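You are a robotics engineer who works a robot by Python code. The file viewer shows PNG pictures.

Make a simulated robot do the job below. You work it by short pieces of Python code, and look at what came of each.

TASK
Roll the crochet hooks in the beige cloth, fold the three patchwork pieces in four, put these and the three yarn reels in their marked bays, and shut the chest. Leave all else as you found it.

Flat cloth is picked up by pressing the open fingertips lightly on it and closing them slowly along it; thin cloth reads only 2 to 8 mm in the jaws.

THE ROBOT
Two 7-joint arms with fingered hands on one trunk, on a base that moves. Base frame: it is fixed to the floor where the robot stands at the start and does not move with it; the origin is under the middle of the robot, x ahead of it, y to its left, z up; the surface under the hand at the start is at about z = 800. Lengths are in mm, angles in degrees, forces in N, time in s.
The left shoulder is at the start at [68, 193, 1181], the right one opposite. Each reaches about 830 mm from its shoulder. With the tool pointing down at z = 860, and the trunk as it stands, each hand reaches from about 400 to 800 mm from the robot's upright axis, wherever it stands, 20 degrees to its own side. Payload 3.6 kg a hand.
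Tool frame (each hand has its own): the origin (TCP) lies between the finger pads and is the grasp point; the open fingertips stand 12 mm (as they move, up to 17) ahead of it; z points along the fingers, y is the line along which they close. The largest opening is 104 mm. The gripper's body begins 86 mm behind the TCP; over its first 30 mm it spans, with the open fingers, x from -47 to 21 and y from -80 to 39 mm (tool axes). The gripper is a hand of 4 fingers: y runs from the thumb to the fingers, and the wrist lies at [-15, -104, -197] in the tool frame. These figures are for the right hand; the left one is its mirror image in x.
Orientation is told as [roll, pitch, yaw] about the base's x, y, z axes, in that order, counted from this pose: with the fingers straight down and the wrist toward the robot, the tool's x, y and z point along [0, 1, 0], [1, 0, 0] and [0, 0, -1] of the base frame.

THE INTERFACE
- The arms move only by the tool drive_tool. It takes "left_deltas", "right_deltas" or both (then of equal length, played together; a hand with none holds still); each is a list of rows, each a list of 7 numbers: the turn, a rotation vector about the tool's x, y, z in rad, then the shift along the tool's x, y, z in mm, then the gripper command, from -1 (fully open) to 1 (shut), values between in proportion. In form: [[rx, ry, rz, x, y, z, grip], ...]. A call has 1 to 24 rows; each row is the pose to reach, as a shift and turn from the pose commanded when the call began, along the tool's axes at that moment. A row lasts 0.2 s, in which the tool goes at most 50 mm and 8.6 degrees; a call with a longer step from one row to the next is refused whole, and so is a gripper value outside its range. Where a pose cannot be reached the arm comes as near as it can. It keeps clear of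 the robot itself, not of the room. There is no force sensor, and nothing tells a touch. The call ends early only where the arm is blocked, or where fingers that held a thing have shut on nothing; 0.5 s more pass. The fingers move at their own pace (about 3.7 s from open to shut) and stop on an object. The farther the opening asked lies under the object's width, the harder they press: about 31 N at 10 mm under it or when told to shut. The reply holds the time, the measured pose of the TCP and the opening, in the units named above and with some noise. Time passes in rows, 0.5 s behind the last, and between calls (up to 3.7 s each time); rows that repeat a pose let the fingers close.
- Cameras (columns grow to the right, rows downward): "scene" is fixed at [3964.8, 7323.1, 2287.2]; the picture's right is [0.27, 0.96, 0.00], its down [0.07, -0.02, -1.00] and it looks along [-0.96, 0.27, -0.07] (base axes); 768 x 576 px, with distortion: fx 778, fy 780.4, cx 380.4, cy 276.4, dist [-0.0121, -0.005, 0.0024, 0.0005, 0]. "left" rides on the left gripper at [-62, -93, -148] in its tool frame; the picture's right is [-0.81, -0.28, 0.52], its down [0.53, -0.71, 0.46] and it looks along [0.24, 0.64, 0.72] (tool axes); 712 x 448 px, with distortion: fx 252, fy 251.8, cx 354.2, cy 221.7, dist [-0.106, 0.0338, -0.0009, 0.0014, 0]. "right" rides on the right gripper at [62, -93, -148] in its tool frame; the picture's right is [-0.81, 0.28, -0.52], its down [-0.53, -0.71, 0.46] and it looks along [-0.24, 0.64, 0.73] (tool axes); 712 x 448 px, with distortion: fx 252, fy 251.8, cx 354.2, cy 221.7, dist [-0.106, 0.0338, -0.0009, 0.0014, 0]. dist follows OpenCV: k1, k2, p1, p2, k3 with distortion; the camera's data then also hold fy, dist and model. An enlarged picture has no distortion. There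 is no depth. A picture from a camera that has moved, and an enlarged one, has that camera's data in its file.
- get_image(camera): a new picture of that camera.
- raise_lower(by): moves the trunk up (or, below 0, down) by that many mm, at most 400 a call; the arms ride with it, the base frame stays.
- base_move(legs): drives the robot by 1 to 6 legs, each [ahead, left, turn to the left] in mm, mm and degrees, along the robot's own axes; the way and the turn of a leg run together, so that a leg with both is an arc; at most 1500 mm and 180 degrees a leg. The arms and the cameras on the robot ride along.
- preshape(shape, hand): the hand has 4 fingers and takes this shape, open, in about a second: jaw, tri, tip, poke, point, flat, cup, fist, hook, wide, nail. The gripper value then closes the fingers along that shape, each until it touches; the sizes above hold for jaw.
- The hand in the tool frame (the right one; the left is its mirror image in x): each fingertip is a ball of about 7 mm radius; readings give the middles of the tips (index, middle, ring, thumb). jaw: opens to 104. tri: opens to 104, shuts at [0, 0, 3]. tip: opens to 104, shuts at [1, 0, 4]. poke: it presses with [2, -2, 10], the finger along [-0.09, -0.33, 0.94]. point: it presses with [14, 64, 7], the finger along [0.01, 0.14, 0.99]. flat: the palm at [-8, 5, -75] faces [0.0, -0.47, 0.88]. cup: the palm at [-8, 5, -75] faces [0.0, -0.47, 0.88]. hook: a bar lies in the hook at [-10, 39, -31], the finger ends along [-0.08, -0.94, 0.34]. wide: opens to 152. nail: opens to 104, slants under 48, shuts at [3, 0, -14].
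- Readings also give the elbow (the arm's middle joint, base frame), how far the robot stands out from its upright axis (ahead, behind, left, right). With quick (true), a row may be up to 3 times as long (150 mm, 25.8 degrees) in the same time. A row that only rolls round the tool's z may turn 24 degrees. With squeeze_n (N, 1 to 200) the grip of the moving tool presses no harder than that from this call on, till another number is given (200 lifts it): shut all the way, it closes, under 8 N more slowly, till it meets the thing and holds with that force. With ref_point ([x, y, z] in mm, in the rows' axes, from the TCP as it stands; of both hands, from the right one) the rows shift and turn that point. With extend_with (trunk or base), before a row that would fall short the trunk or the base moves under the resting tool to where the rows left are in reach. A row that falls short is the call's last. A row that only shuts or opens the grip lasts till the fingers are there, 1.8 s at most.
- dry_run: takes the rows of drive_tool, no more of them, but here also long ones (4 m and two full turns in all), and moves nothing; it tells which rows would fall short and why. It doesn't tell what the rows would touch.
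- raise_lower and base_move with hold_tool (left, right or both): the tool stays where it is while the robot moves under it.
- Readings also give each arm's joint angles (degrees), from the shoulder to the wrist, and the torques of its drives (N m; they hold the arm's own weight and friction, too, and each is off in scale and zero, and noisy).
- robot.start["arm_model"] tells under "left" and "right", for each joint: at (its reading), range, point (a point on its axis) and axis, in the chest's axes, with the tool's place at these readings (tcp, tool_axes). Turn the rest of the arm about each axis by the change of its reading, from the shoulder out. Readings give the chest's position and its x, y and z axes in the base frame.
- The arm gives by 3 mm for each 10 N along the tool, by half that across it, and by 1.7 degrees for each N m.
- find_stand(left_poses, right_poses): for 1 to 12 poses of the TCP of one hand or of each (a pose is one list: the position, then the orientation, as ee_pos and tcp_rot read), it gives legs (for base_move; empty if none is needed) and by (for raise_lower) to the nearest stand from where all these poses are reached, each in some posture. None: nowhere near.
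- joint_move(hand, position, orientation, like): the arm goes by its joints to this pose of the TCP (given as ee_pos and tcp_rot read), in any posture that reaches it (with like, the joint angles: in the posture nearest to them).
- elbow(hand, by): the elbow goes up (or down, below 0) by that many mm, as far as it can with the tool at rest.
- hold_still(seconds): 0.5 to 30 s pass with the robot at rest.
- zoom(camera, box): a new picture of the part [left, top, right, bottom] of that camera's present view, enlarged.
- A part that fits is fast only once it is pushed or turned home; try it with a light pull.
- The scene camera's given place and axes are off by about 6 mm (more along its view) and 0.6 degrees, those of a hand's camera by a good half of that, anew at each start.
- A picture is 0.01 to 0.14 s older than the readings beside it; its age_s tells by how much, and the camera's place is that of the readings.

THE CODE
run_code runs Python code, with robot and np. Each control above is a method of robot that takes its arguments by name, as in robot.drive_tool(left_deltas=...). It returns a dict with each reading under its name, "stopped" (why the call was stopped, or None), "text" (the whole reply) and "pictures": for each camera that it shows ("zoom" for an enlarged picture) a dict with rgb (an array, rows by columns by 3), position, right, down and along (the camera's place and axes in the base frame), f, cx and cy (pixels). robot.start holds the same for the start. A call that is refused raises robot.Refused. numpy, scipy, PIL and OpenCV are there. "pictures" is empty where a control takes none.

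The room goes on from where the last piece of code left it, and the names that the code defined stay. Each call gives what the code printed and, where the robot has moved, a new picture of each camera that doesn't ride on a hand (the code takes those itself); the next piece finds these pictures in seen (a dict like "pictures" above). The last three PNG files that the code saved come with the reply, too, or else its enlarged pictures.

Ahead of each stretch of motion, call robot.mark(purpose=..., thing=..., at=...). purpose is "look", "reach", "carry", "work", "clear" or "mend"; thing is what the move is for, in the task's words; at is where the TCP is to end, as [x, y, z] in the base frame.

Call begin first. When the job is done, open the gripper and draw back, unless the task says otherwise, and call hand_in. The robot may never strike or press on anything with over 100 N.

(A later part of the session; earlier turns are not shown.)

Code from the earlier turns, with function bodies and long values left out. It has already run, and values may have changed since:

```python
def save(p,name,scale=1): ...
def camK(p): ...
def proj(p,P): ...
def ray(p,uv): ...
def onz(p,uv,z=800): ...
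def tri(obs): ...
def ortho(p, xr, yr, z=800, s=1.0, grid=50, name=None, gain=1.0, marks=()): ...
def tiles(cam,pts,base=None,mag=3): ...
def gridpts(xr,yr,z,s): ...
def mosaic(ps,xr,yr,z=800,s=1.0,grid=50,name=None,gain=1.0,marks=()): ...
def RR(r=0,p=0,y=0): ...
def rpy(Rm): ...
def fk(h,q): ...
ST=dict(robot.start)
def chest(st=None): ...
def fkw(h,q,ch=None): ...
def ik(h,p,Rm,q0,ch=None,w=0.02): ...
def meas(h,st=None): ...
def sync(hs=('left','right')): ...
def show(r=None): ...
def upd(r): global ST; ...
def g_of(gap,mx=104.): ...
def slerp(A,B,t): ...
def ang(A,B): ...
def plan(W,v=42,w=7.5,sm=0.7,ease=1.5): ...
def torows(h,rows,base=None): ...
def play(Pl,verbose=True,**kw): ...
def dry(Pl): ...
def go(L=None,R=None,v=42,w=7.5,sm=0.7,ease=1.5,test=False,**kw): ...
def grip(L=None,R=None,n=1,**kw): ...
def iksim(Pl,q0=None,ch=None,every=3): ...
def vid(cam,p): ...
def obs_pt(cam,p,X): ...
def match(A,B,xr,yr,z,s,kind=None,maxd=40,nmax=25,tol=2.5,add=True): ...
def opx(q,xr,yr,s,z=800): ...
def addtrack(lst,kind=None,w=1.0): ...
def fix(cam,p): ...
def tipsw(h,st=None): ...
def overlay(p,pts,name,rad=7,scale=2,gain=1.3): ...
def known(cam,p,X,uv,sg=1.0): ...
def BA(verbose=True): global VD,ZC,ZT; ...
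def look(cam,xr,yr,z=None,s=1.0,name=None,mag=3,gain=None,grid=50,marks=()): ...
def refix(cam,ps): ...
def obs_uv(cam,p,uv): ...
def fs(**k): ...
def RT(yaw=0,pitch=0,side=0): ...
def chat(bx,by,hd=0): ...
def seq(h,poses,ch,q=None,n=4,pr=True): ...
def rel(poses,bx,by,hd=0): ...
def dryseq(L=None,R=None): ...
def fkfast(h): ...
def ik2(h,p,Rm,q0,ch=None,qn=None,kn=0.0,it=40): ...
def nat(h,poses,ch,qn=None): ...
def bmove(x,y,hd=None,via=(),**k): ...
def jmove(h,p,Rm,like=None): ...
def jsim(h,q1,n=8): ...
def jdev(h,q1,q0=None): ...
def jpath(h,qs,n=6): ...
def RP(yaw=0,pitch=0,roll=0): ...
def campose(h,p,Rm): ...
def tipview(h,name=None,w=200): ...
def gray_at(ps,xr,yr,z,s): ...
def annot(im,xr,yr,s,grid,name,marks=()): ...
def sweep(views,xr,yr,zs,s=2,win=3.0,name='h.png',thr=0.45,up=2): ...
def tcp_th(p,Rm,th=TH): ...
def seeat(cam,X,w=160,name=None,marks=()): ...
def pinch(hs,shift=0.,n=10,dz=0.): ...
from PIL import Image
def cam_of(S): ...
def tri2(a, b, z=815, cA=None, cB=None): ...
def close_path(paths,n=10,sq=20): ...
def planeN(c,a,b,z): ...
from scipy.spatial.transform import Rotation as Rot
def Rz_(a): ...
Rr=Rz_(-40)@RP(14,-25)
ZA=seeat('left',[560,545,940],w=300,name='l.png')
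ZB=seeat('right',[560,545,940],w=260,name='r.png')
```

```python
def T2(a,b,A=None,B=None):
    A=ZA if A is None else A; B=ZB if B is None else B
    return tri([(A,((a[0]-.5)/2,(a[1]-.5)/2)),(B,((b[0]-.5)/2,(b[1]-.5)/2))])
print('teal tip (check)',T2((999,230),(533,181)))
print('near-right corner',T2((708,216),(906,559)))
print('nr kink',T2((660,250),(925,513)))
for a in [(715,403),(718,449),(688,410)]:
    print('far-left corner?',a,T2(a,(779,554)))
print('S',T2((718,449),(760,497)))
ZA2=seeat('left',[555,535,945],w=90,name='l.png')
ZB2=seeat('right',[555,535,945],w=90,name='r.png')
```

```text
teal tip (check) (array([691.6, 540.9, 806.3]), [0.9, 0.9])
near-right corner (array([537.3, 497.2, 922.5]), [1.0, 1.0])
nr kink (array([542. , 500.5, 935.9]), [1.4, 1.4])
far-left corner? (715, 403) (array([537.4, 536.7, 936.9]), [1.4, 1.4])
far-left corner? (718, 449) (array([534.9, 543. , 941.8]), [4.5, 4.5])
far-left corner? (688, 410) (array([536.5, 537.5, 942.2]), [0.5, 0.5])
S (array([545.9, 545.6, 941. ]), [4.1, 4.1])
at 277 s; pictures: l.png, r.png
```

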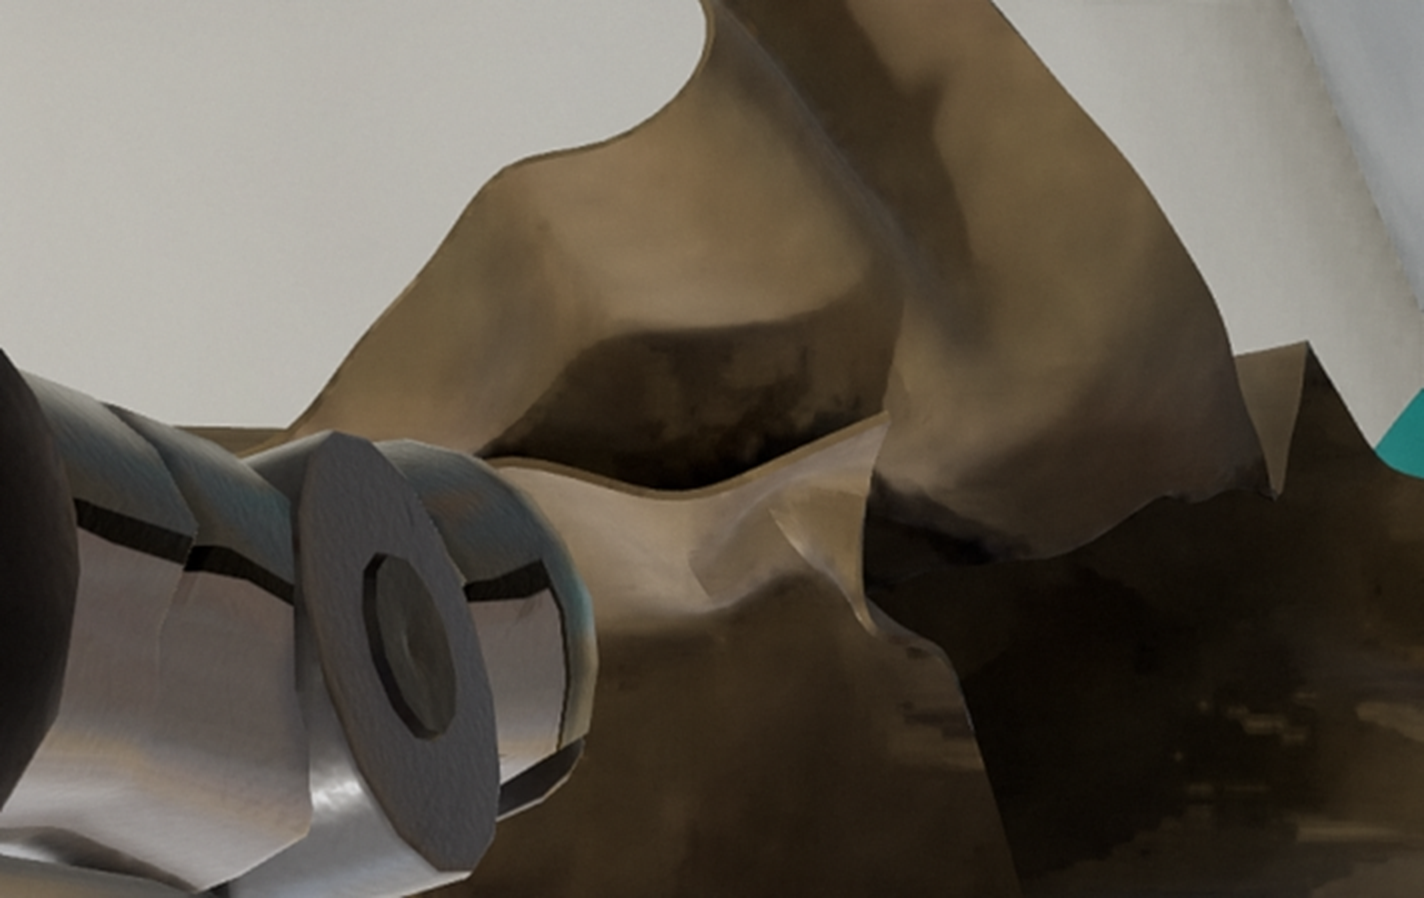

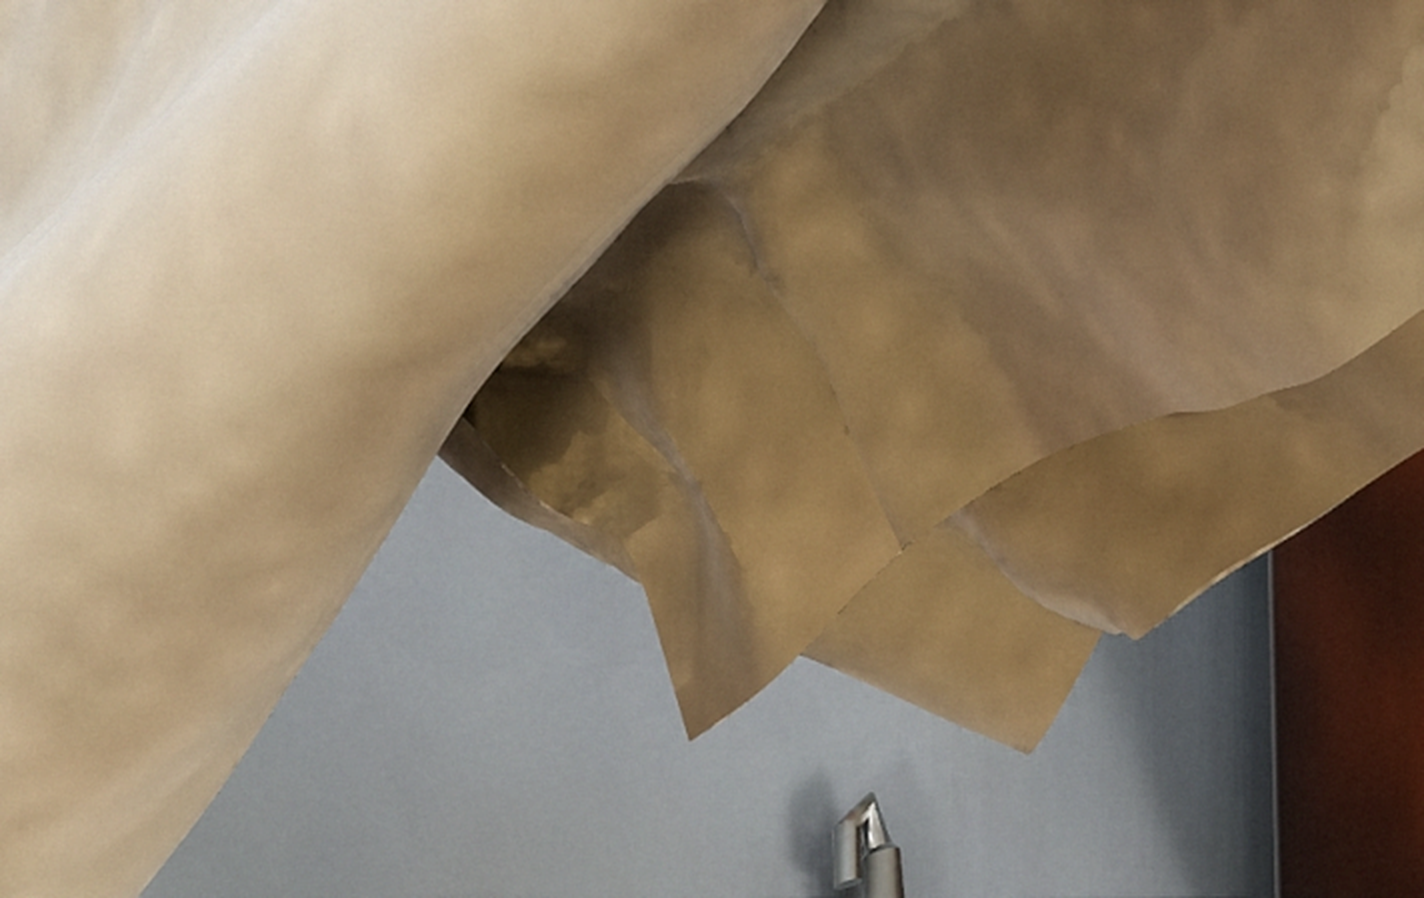

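```python
print('corner',T2((887,412),(691,741),ZA2,ZB2))
print('kink',T2((868,625),(643,583),ZA2,ZB2))
print('kink2',T2((945,660),(520,490),ZA2,ZB2))
print('far edge',T2((680,495),(800,655),ZA2,ZB2),T2((500,460),(903,549),ZA2,ZB2))
for z in (950,960,970,980,990): print(z,np.round(onz(ZB2,(903/2,549/2),z),1),np.round(onz(ZB2,(1170/2,413/2),z+20),1))
```

```text
corner (array([538.4, 534. , 933.7]), [0.6, 0.6])
kink (array([545.8, 545.1, 941.3]), [3.8, 3.8])
kink2 (array([554.8, 551.3, 936.3]), [3.3, 3.3])
far edge (array([538.5, 534.1, 948.9]), [0.9, 0.9]) (array([542. , 529.5, 958.8]), [0.5, 0.5])
950 [544.7 524.5 950. ] [545.6 513.4 970. ]
960 [541.4 530.8 960. ] [541.9 520.7 980. ]
970 [538.1 537.2 970. ] [538.3 528.1 990. ]
980 [534.7 543.5 980. ] [ 534.6  535.4 1000. ]
990 [531.4 549.9 990. ] [ 531.   542.8 1010. ]
at 277 s; pictures: none, as the robot has not moved
```

```python
Rg=RT(-49,0,72); hz=np.array([np.cos(np.radians(41)),np.sin(np.radians(41)),0])
Pt=np.array([548.5,550,950.]); g=g_of(19)
robot.mark(purpose='reach',thing='beige cloth (its second corner)',at=Pt.tolist())
go(L=[(Pt-42*hz,Rg,g)],v=14,w=5)
show(); print(tipsw('left').round(1))
ZA2=seeat('left',[545,535,945],w=150,name='l.png')
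ZB2=seeat('right',[540,535,945],w=130,name='r.png')
```

```text
NOTE ["left joints allow a turn about the tool's z of: [100.0, -90.0]"]
left rows 7 at [516.4 521.5 950.6] [72.0, 0.0, -49.0] err [-0.4 -0.9  0.6] 0.0 gap 22.1 q [84, 7, -78, 90, -18, -81, 2]
t 278.9 stopped None base [-111.5, 549.4, 0.8] chest [-59.3, 546.9, 1187.8] bow 27.3
  left [516.4, 521.5, 950.6] [72.0, 0.0, -49.0] gap 22.1 jaw q [83.5, 7.2, -77.7, 90.3, -18.0, -81.2, 2.1] elb [219.0, 755.0, 1010.0]
  right [558.2, 558.9, 1125.7] [-6.1, -24.3, -24.8] gap 1.1 jaw q [128.6, 1.0, -90.8, 68.2, 38.9, -99.3, 84.6] elb [267.0, 383.0, 1239.0]
[[526.2 511.9 943.6]
 [532.7 512.9 960.5]
 [532.2 516.1 977.1]
 [506.1 535.6 950.2]]
at 280 s; pictures: scene, l.png, r.png
```

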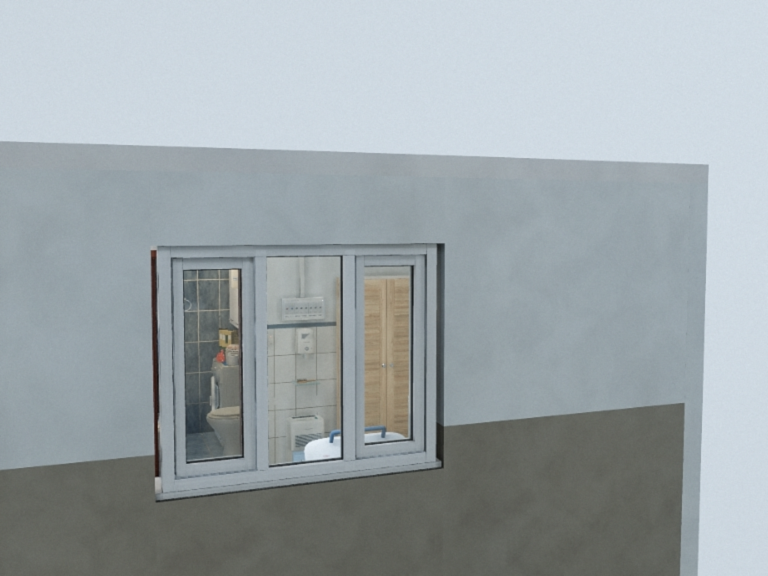

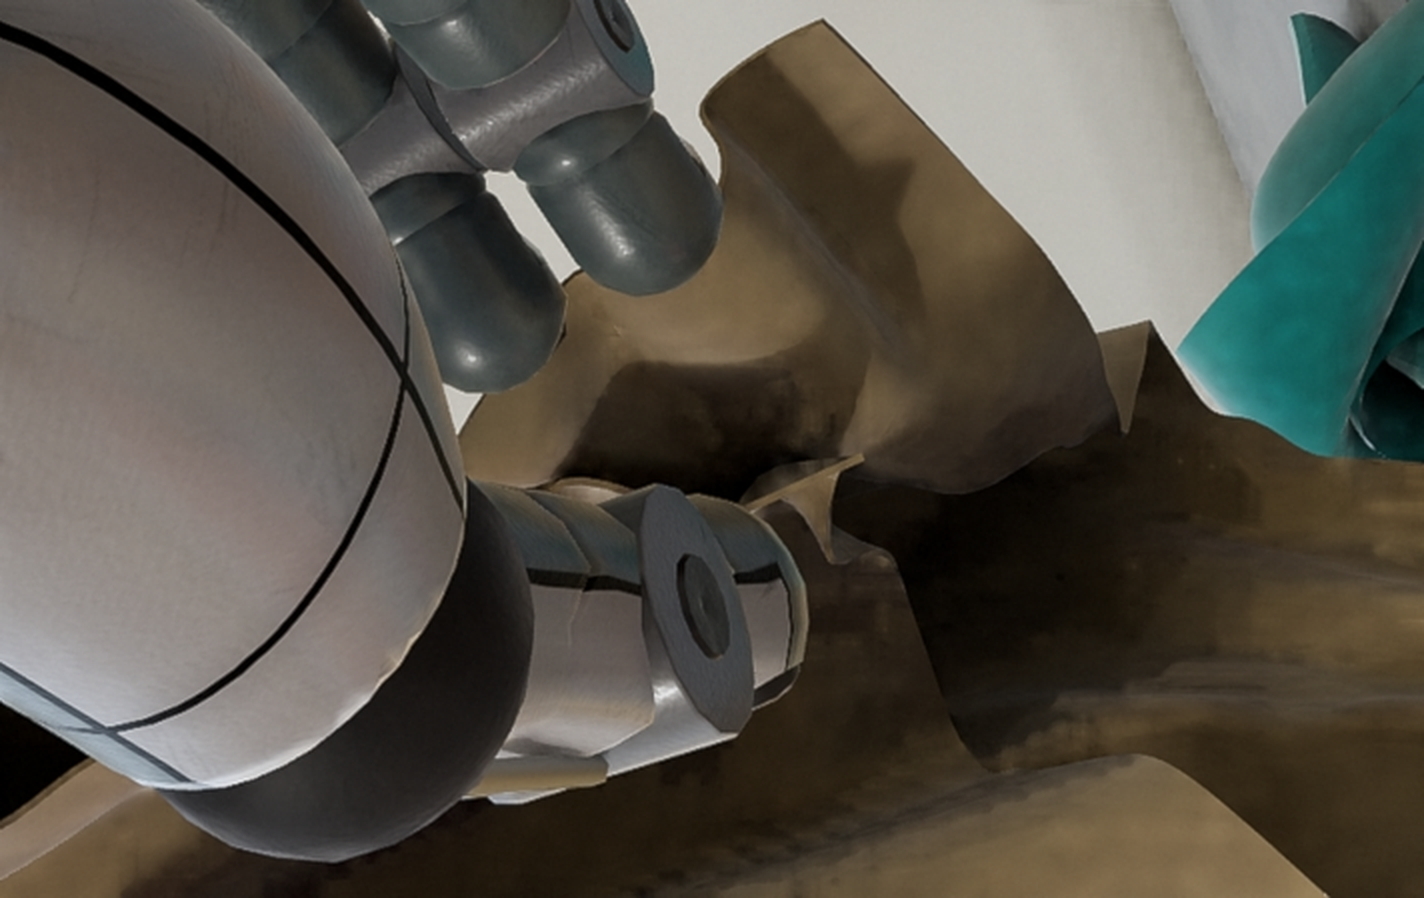

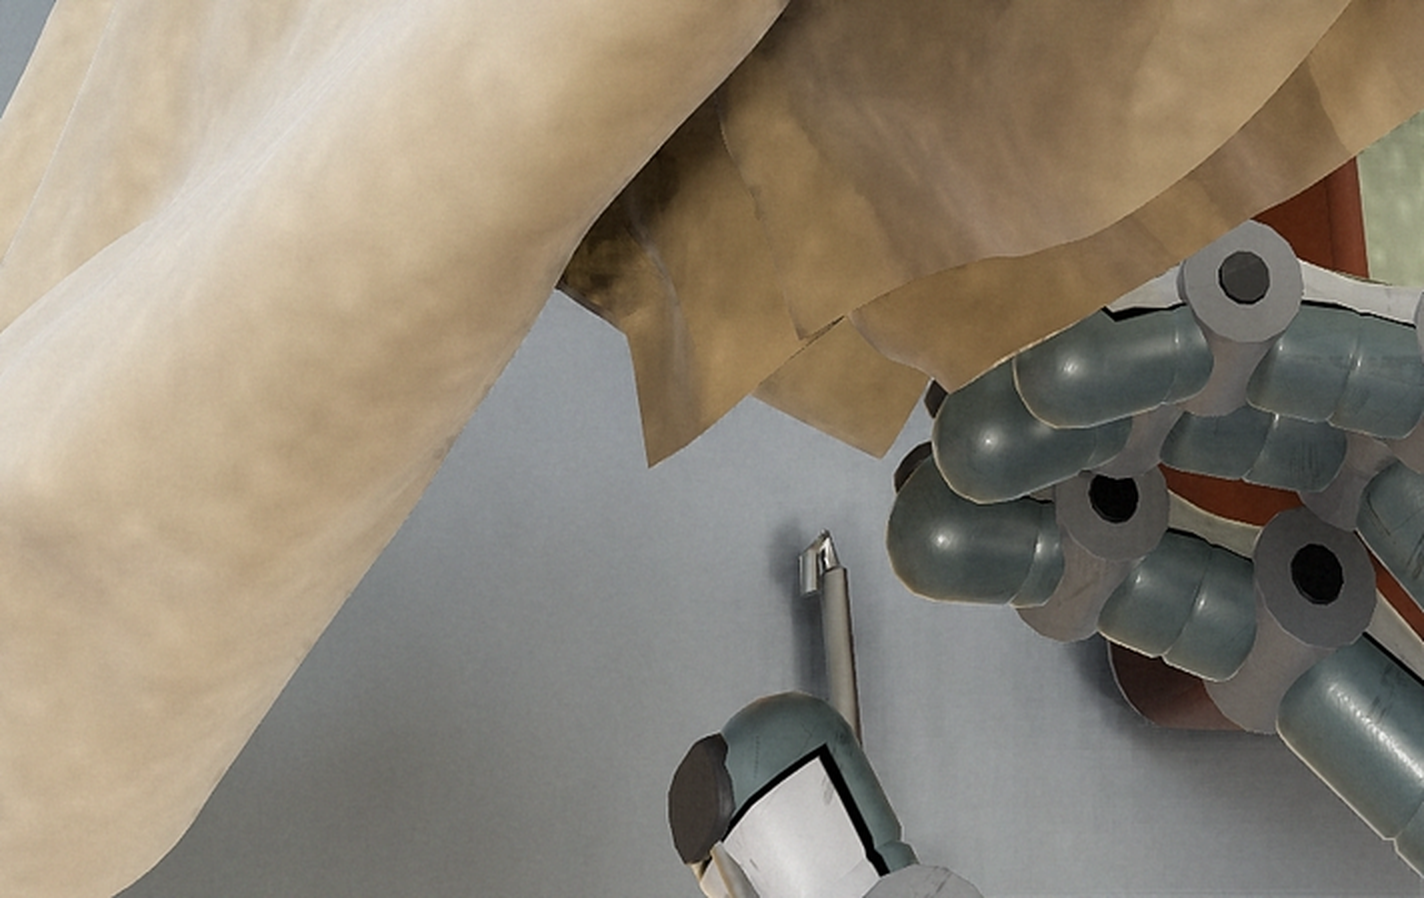

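```python
Pt=np.array([549,546,947.])
go(L=[(Pt-25*hz,Rg,None),(Pt,Rg,None)],v=8,w=5)
show(); print(tipsw('left').round(1))
ZA2=seeat('left',[548,540,945],w=150,name='l.png')
ZB2=seeat('right',[545,540,945],w=130,name='r.png')
```

```text
NOTE ["left joints allow a turn about the tool's z of: [100.0, -90.0]"]
left rows 7 at [548.8 545.6 947.2] [72.0, 0.0, -49.0] err [-0.2 -0.4  0.2] 0.0 gap 18.4 q [86, 10, -77, 86, -16, -75, 3]
t 281.7 stopped None base [-111.5, 549.3, 0.8] chest [-59.1, 546.9, 1187.0] bow 27.4
  left [548.8, 545.6, 947.2] [72.0, 0.0, -49.0] gap 18.4 jaw q [85.5, 9.8, -77.1, 86.2, -15.9, -75.0, 2.9] elb [224.0, 769.0, 1018.0]
  right [558.2, 558.9, 1125.7] [-6.1, -24.3, -24.8] gap 1.1 jaw q [128.7, 1.0, -90.7, 68.2, 38.9, -99.3, 84.5] elb [268.0, 382.0, 1239.0]
[[562.2 533.4 940. ]
 [565.8 537.6 956.6]
 [566.4 538.1 973.4]
 [539.4 560.1 946.1]]
at 283 s; pictures: scene, l.png, r.png
```

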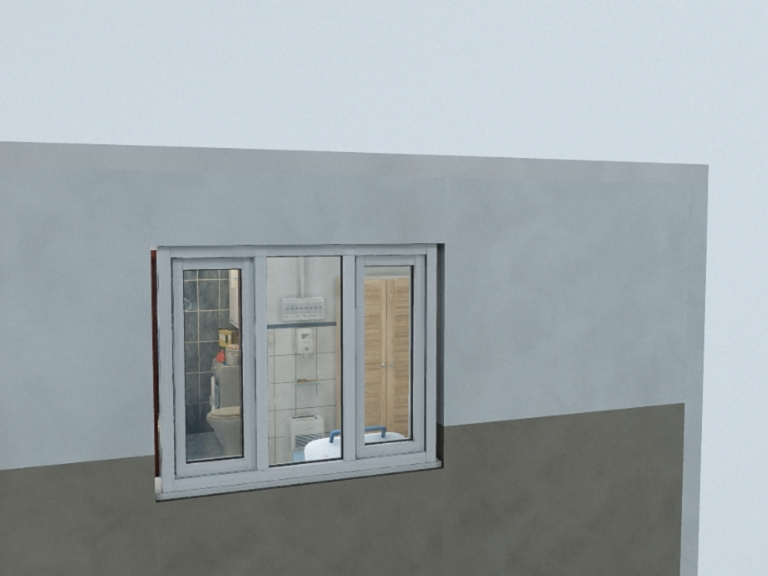

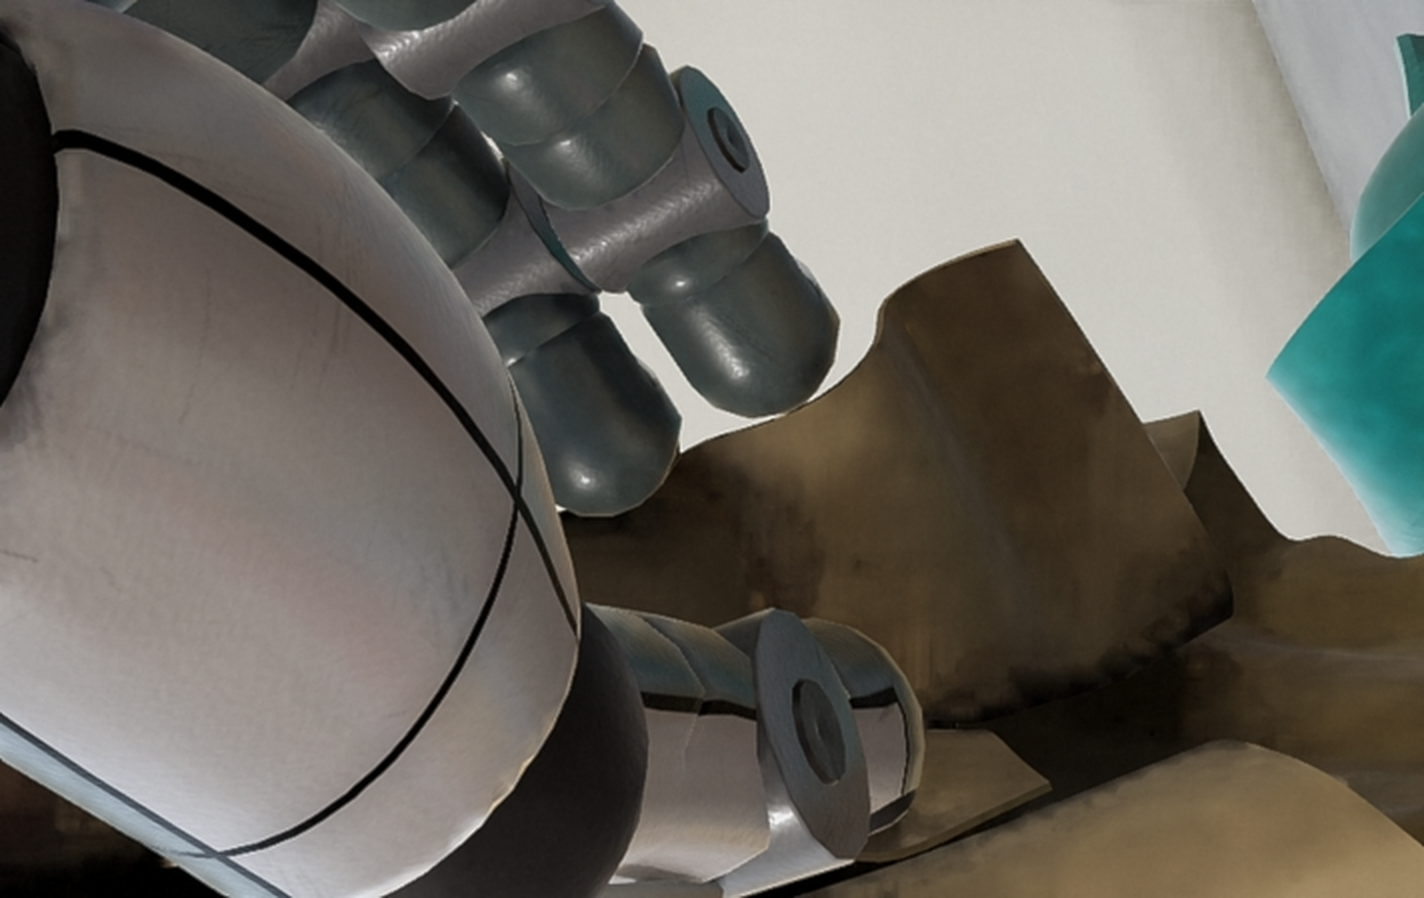

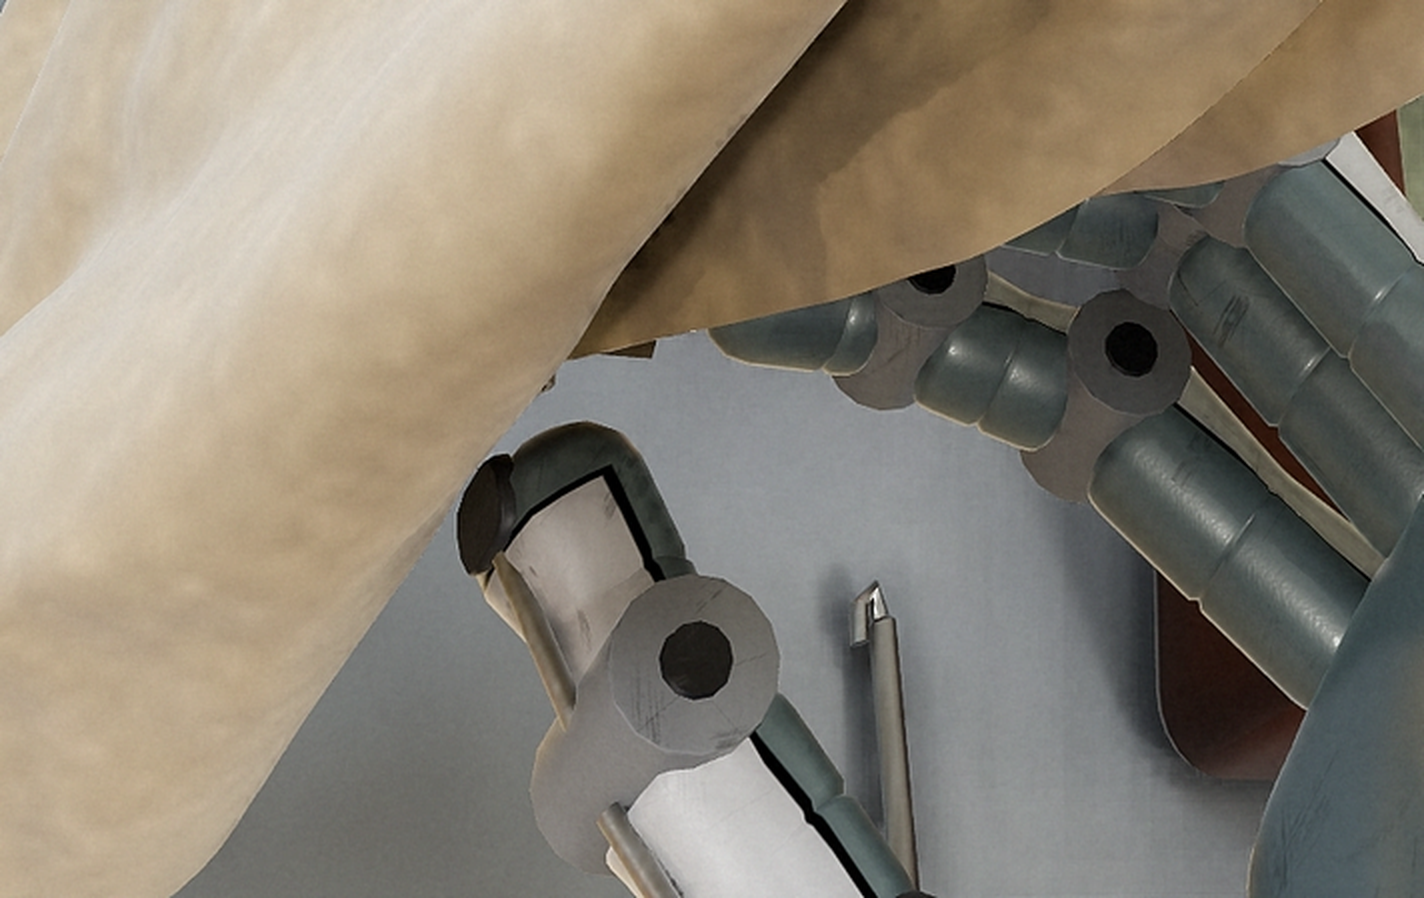

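```python
robot.mark(purpose='reach',thing='beige cloth (outer free corner)',at=[505,470,935])
go(L=[(Pt-35*hz,Rg,None),([492,470,938],RT(-52,0,80),g_of(40))],v=14,w=5)
show(); print(tipsw('left').round(1))
ZA2=seeat('left',[545,515,935],w=150,name='l.png')
ZB2=seeat('right',[545,515,935],w=130,name='r.png')
```

```text
NOTE ["left joints allow a turn about the tool's z of: [90.0, -70.0]"]
left rows 9 at [491.6 469.3 937.8] [80.0, -0.1, -51.9] err [-0.4 -0.7 -0.2] 0.1 gap 37.8 q [82, 0, -86, 84, -27, -83, 5]
t 285.3 stopped None base [-111.5, 549.4, 0.8] chest [-59.3, 547.0, 1188.0] bow 27.3
  left [491.6, 469.3, 937.8] [80.0, -0.1, -51.9] gap 37.8 jaw q [82.2, 0.1, -85.6, 84.5, -27.3, -82.8, 4.8] elb [213.0, 715.0, 1001.0]
  right [558.2, 559.1, 1125.7] [-6.1, -24.3, -24.8] gap 1.1 jaw q [128.5, 1.0, -90.8, 68.2, 38.9, -99.3, 84.6] elb [267.0, 383.0, 1239.0]
[[509.9 449.8 931.3]
 [512.1 452.1 948.7]
 [512.6 450.1 964.1]
 [477.  491.9 937.9]]
at 287 s; pictures: scene, l.png, r.png
```

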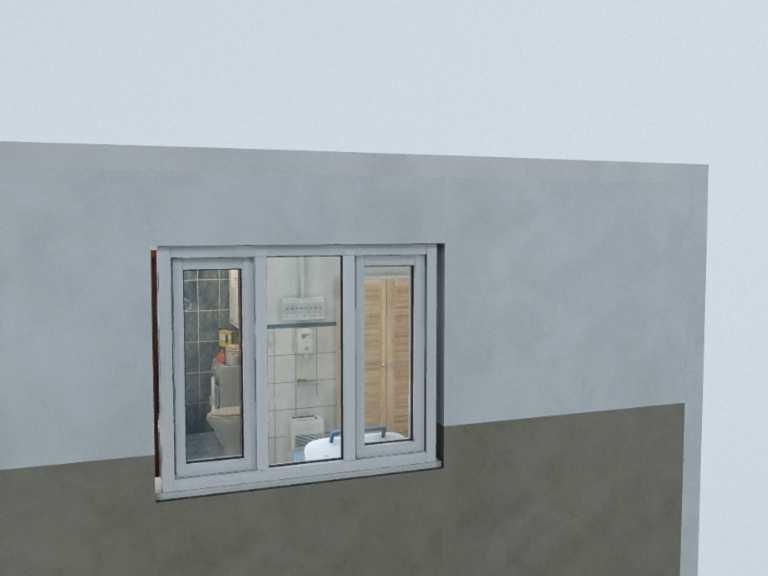

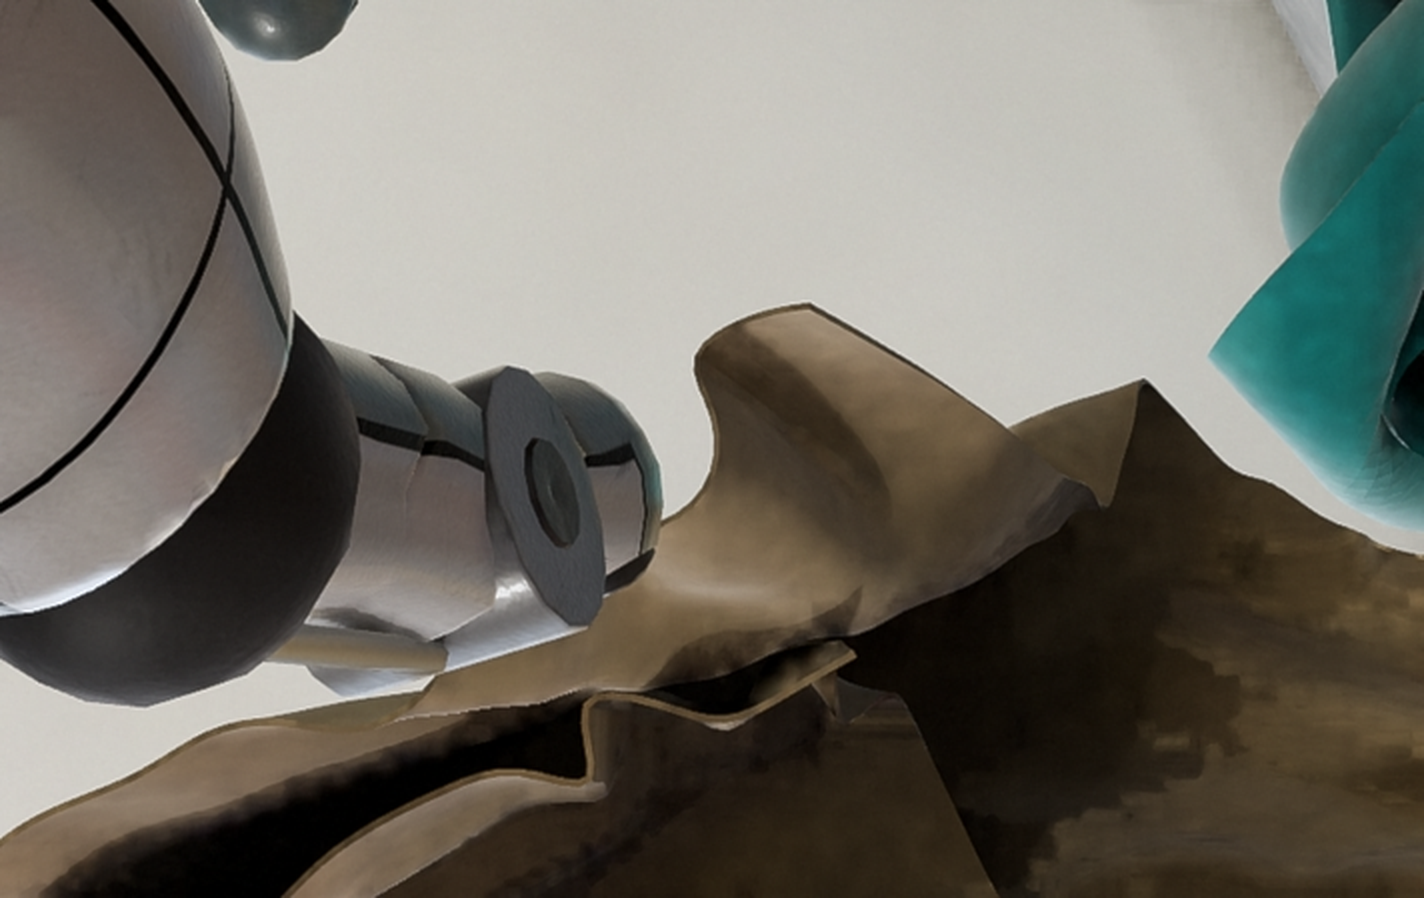

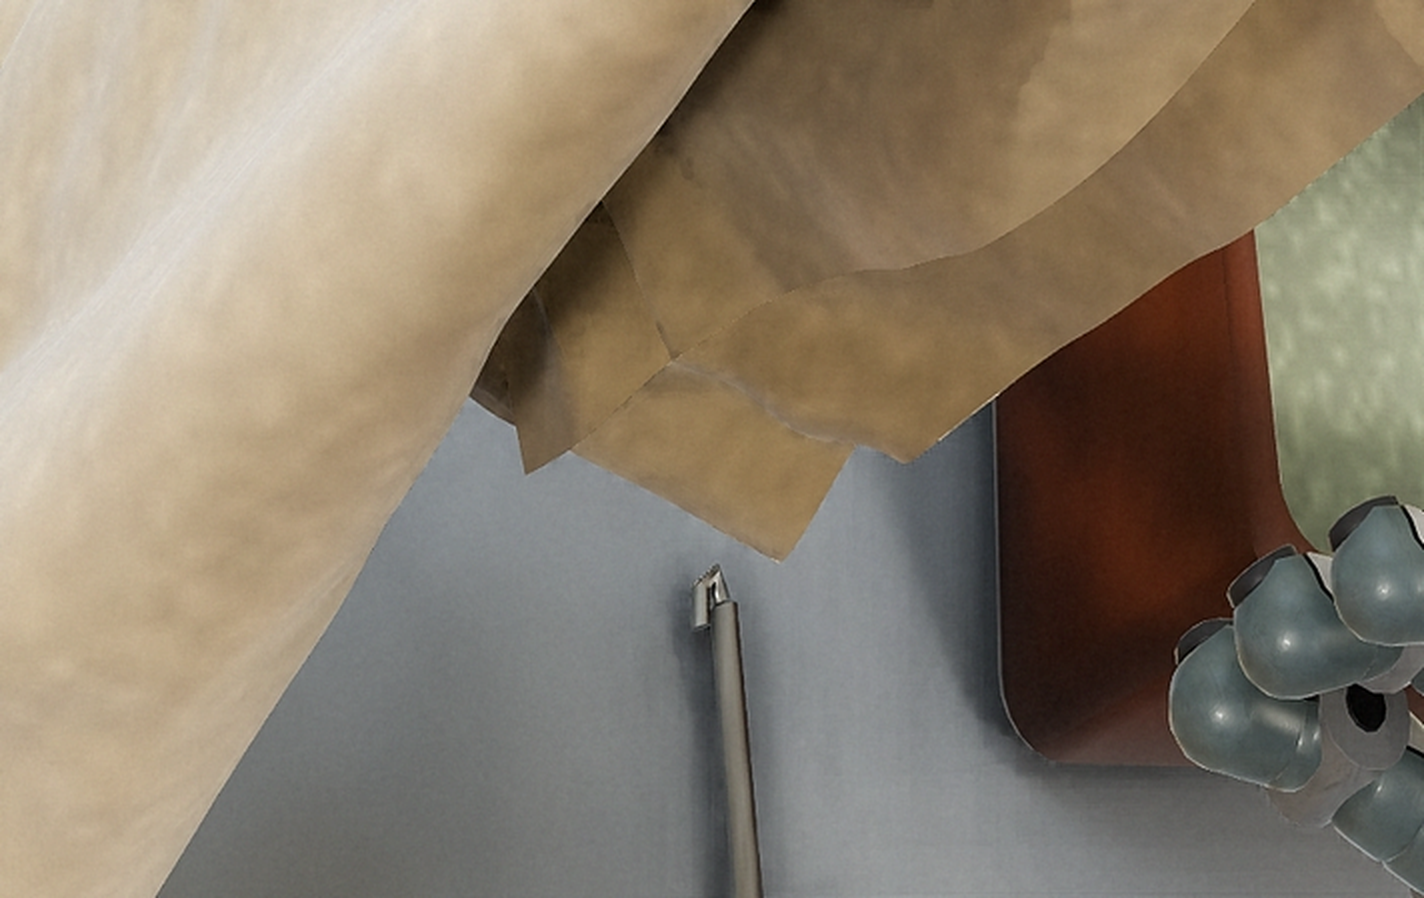

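```python
print('D',T2((808,303),(782,562),ZA2,ZB2))
print('kink',T2((697,355),(852,447),ZA2,ZB2))
for a in [(900,355),(960,392),(1010,428),(1060,472)]: print('low edge',a,T2(a,(575,452),ZA2,ZB2))
print('B',T2((853,655),(527,473),ZA2,ZB2))
for a in [(710,470),(660,520),(590,625),(430,680)]: print('side',a,T2(a,(905,462),ZA2,ZB2))
```

```text
D (array([535.9, 503. , 919.5]), [1.4, 1.4])
kink (array([542.3, 503.5, 933.7]), [3.1, 3.1])
low edge (900, 355) (array([553.8, 520.1, 912.7]), [2.6, 2.6])
low edge (960, 392) (array([553.1, 522.9, 910.5]), [0.9, 0.9])
low edge (1010, 428) (array([552.3, 525.4, 909. ]), [3.9, 3.9])
low edge (1060, 472) (array([551.1, 528.3, 908.1]), [7.1, 7.1])
B (array([544.9, 540.2, 931.7]), [0.7, 0.7])
side (710, 470) (array([536.1, 507.9, 940. ]), [8.8, 8.8])
side (660, 520) (array([534.8, 510.8, 945.9]), [7.8, 7.8])
side (590, 625) (array([532.1, 517.1, 955.7]), [7.1, 7.1])
side (430, 680) (array([529.9, 519.6, 968.9]), [1.5, 1.5])
at 287 s; pictures: none, as the robot has not moved
```

```python
Rg=RT(-42,0,84); hz=np.array([np.cos(np.radians(48)),np.sin(np.radians(48)),0])
TH=np.array(ST['left_fingertips'][3]); print(TH)
Pt=tcp_th([540.5,526,923.5],Rg,TH); print(Pt)
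robot.mark(purpose='reach',thing='beige cloth (outer free corner)',at=Pt.round().tolist())
go(L=[(Pt-42*hz,Rg,None),(Pt,Rg,None)],v=[12,8],w=5,sm=0.4)
show(); print(tipsw('left').round(1))
ZA2=seeat('left',[548,515,930],w=170,name='l.png')
ZB2=seeat('right',[545,515,935],w=130,name='r.png')
```

```text
[  0.6 -26.8   2.4]
[558.77719931 506.24691476 923.15415517]
NOTE ["left joints allow a turn about the tool's z of: [60.0, -40.0]"]
left rows 11 at [559.1 505.6 923.3] [84.2, -0.2, -41.9] err [ 0.3 -0.6  0.1] 0.3 gap 37.8 q [84, -6, -83, 60, -31, -77, 11]
t 289.6 stopped None base [-111.5, 549.3, 0.8] chest [-59.3, 546.9, 1188.0] bow 27.3
  left [559.1, 505.6, 923.3] [84.2, -0.2, -41.9] gap 37.8 jaw q [83.9, -6.4, -83.4, 60.2, -31.0, -76.6, 10.6] elb [215.0, 680.0, 1013.0]
  right [558.2, 558.8, 1125.7] [-6.1, -24.3, -24.8] gap 1.1 jaw q [128.5, 1.0, -90.8, 68.2, 38.9, -99.3, 84.6] elb [267.0, 382.0, 1239.0]
[[580.8 490.  917.1]
 [581.7 491.6 934.6]
 [581.7 488.9 950. ]
 [540.1 526.4 923. ]]
at 290 s; pictures: scene, l.png, r.png
```

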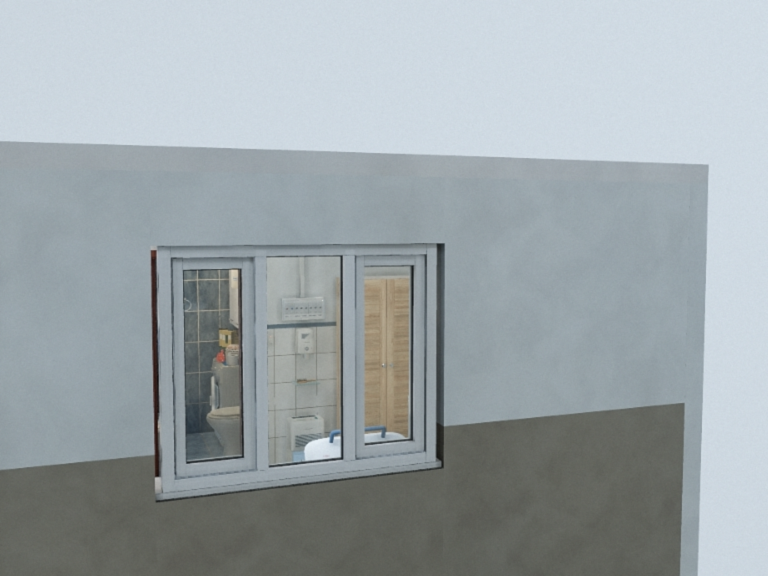

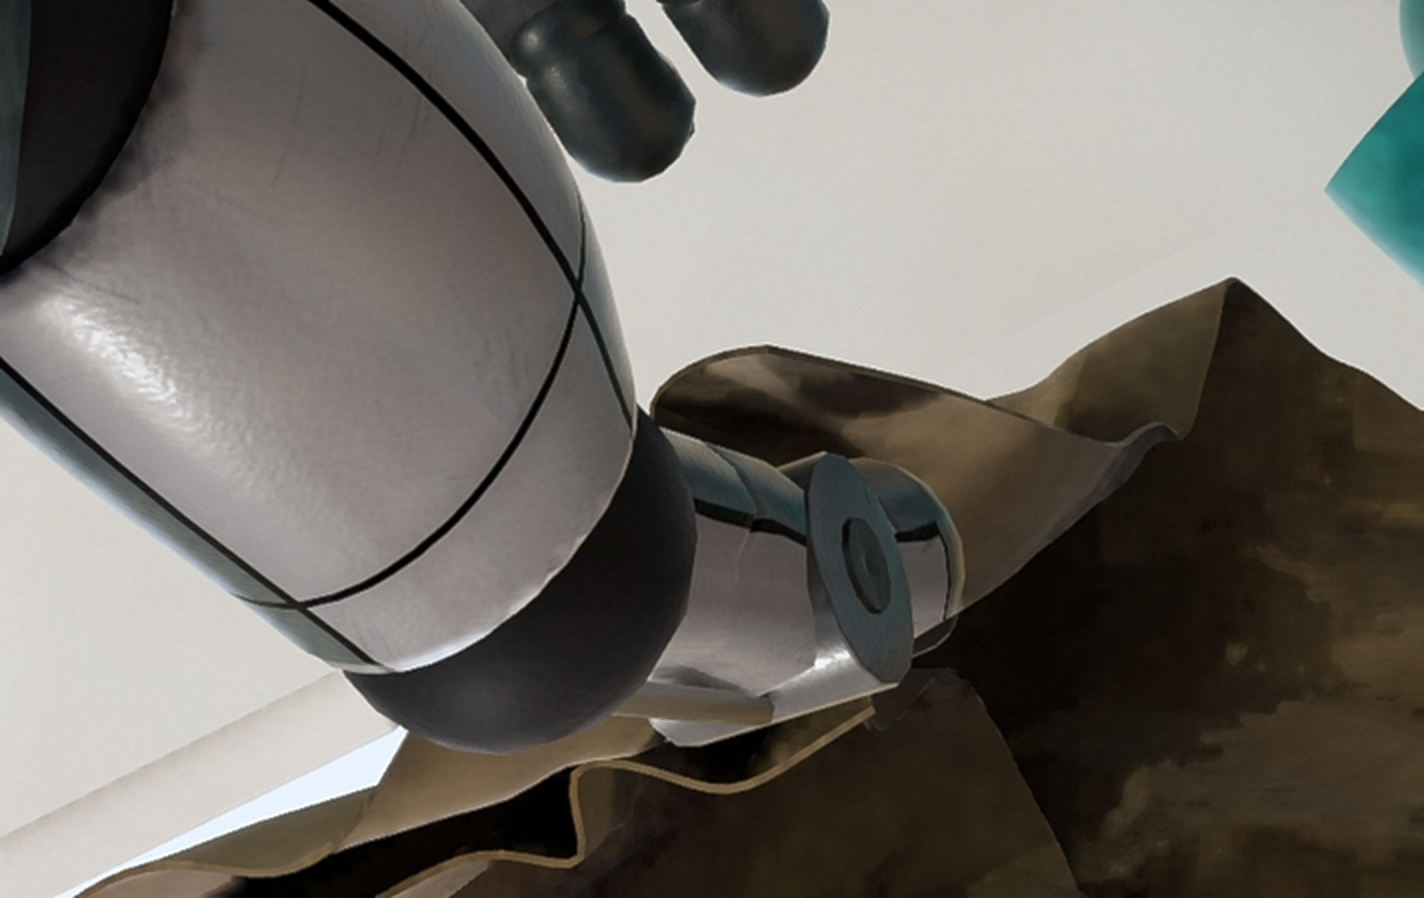

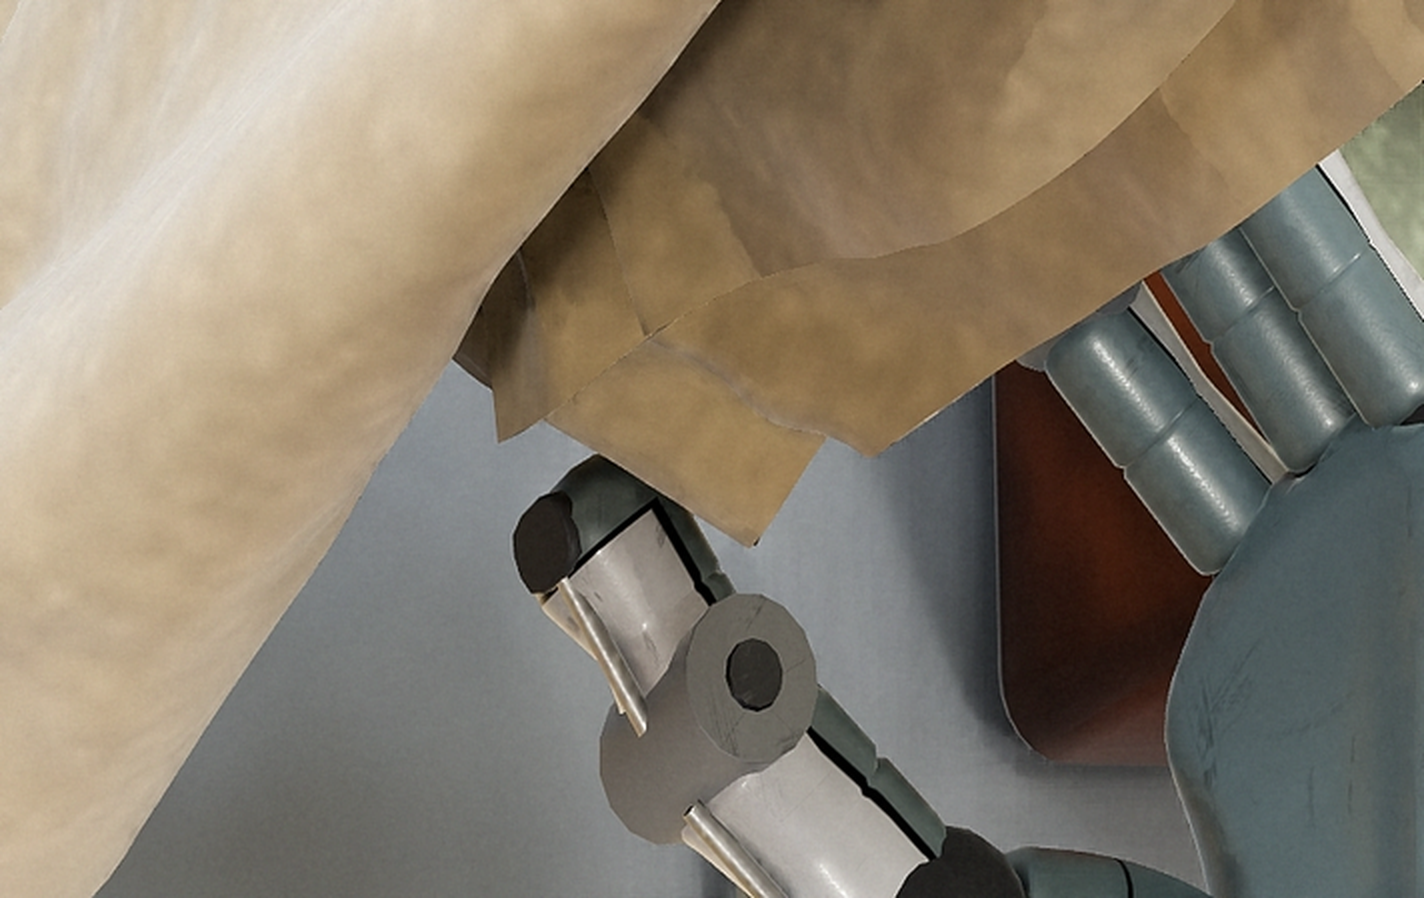

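```python
close_path({'left':([553.5,517.5,925],None)},n=8)
ZA2=seeat('left',[548,515,930],w=200,name='l.png')
ZB2=seeat('right',[545,515,935],w=130,name='r.png')
```

```text
left [553.1, 517.7, 924.8] gap 0.0 [[-6.4, 3.9, 3.5], [10.7, 2.8, 4.1], [27.5, 1.8, 1.6], [0.2, -9.1, 3.1]]
at 294 s; pictures: scene, l.png, r.png
```

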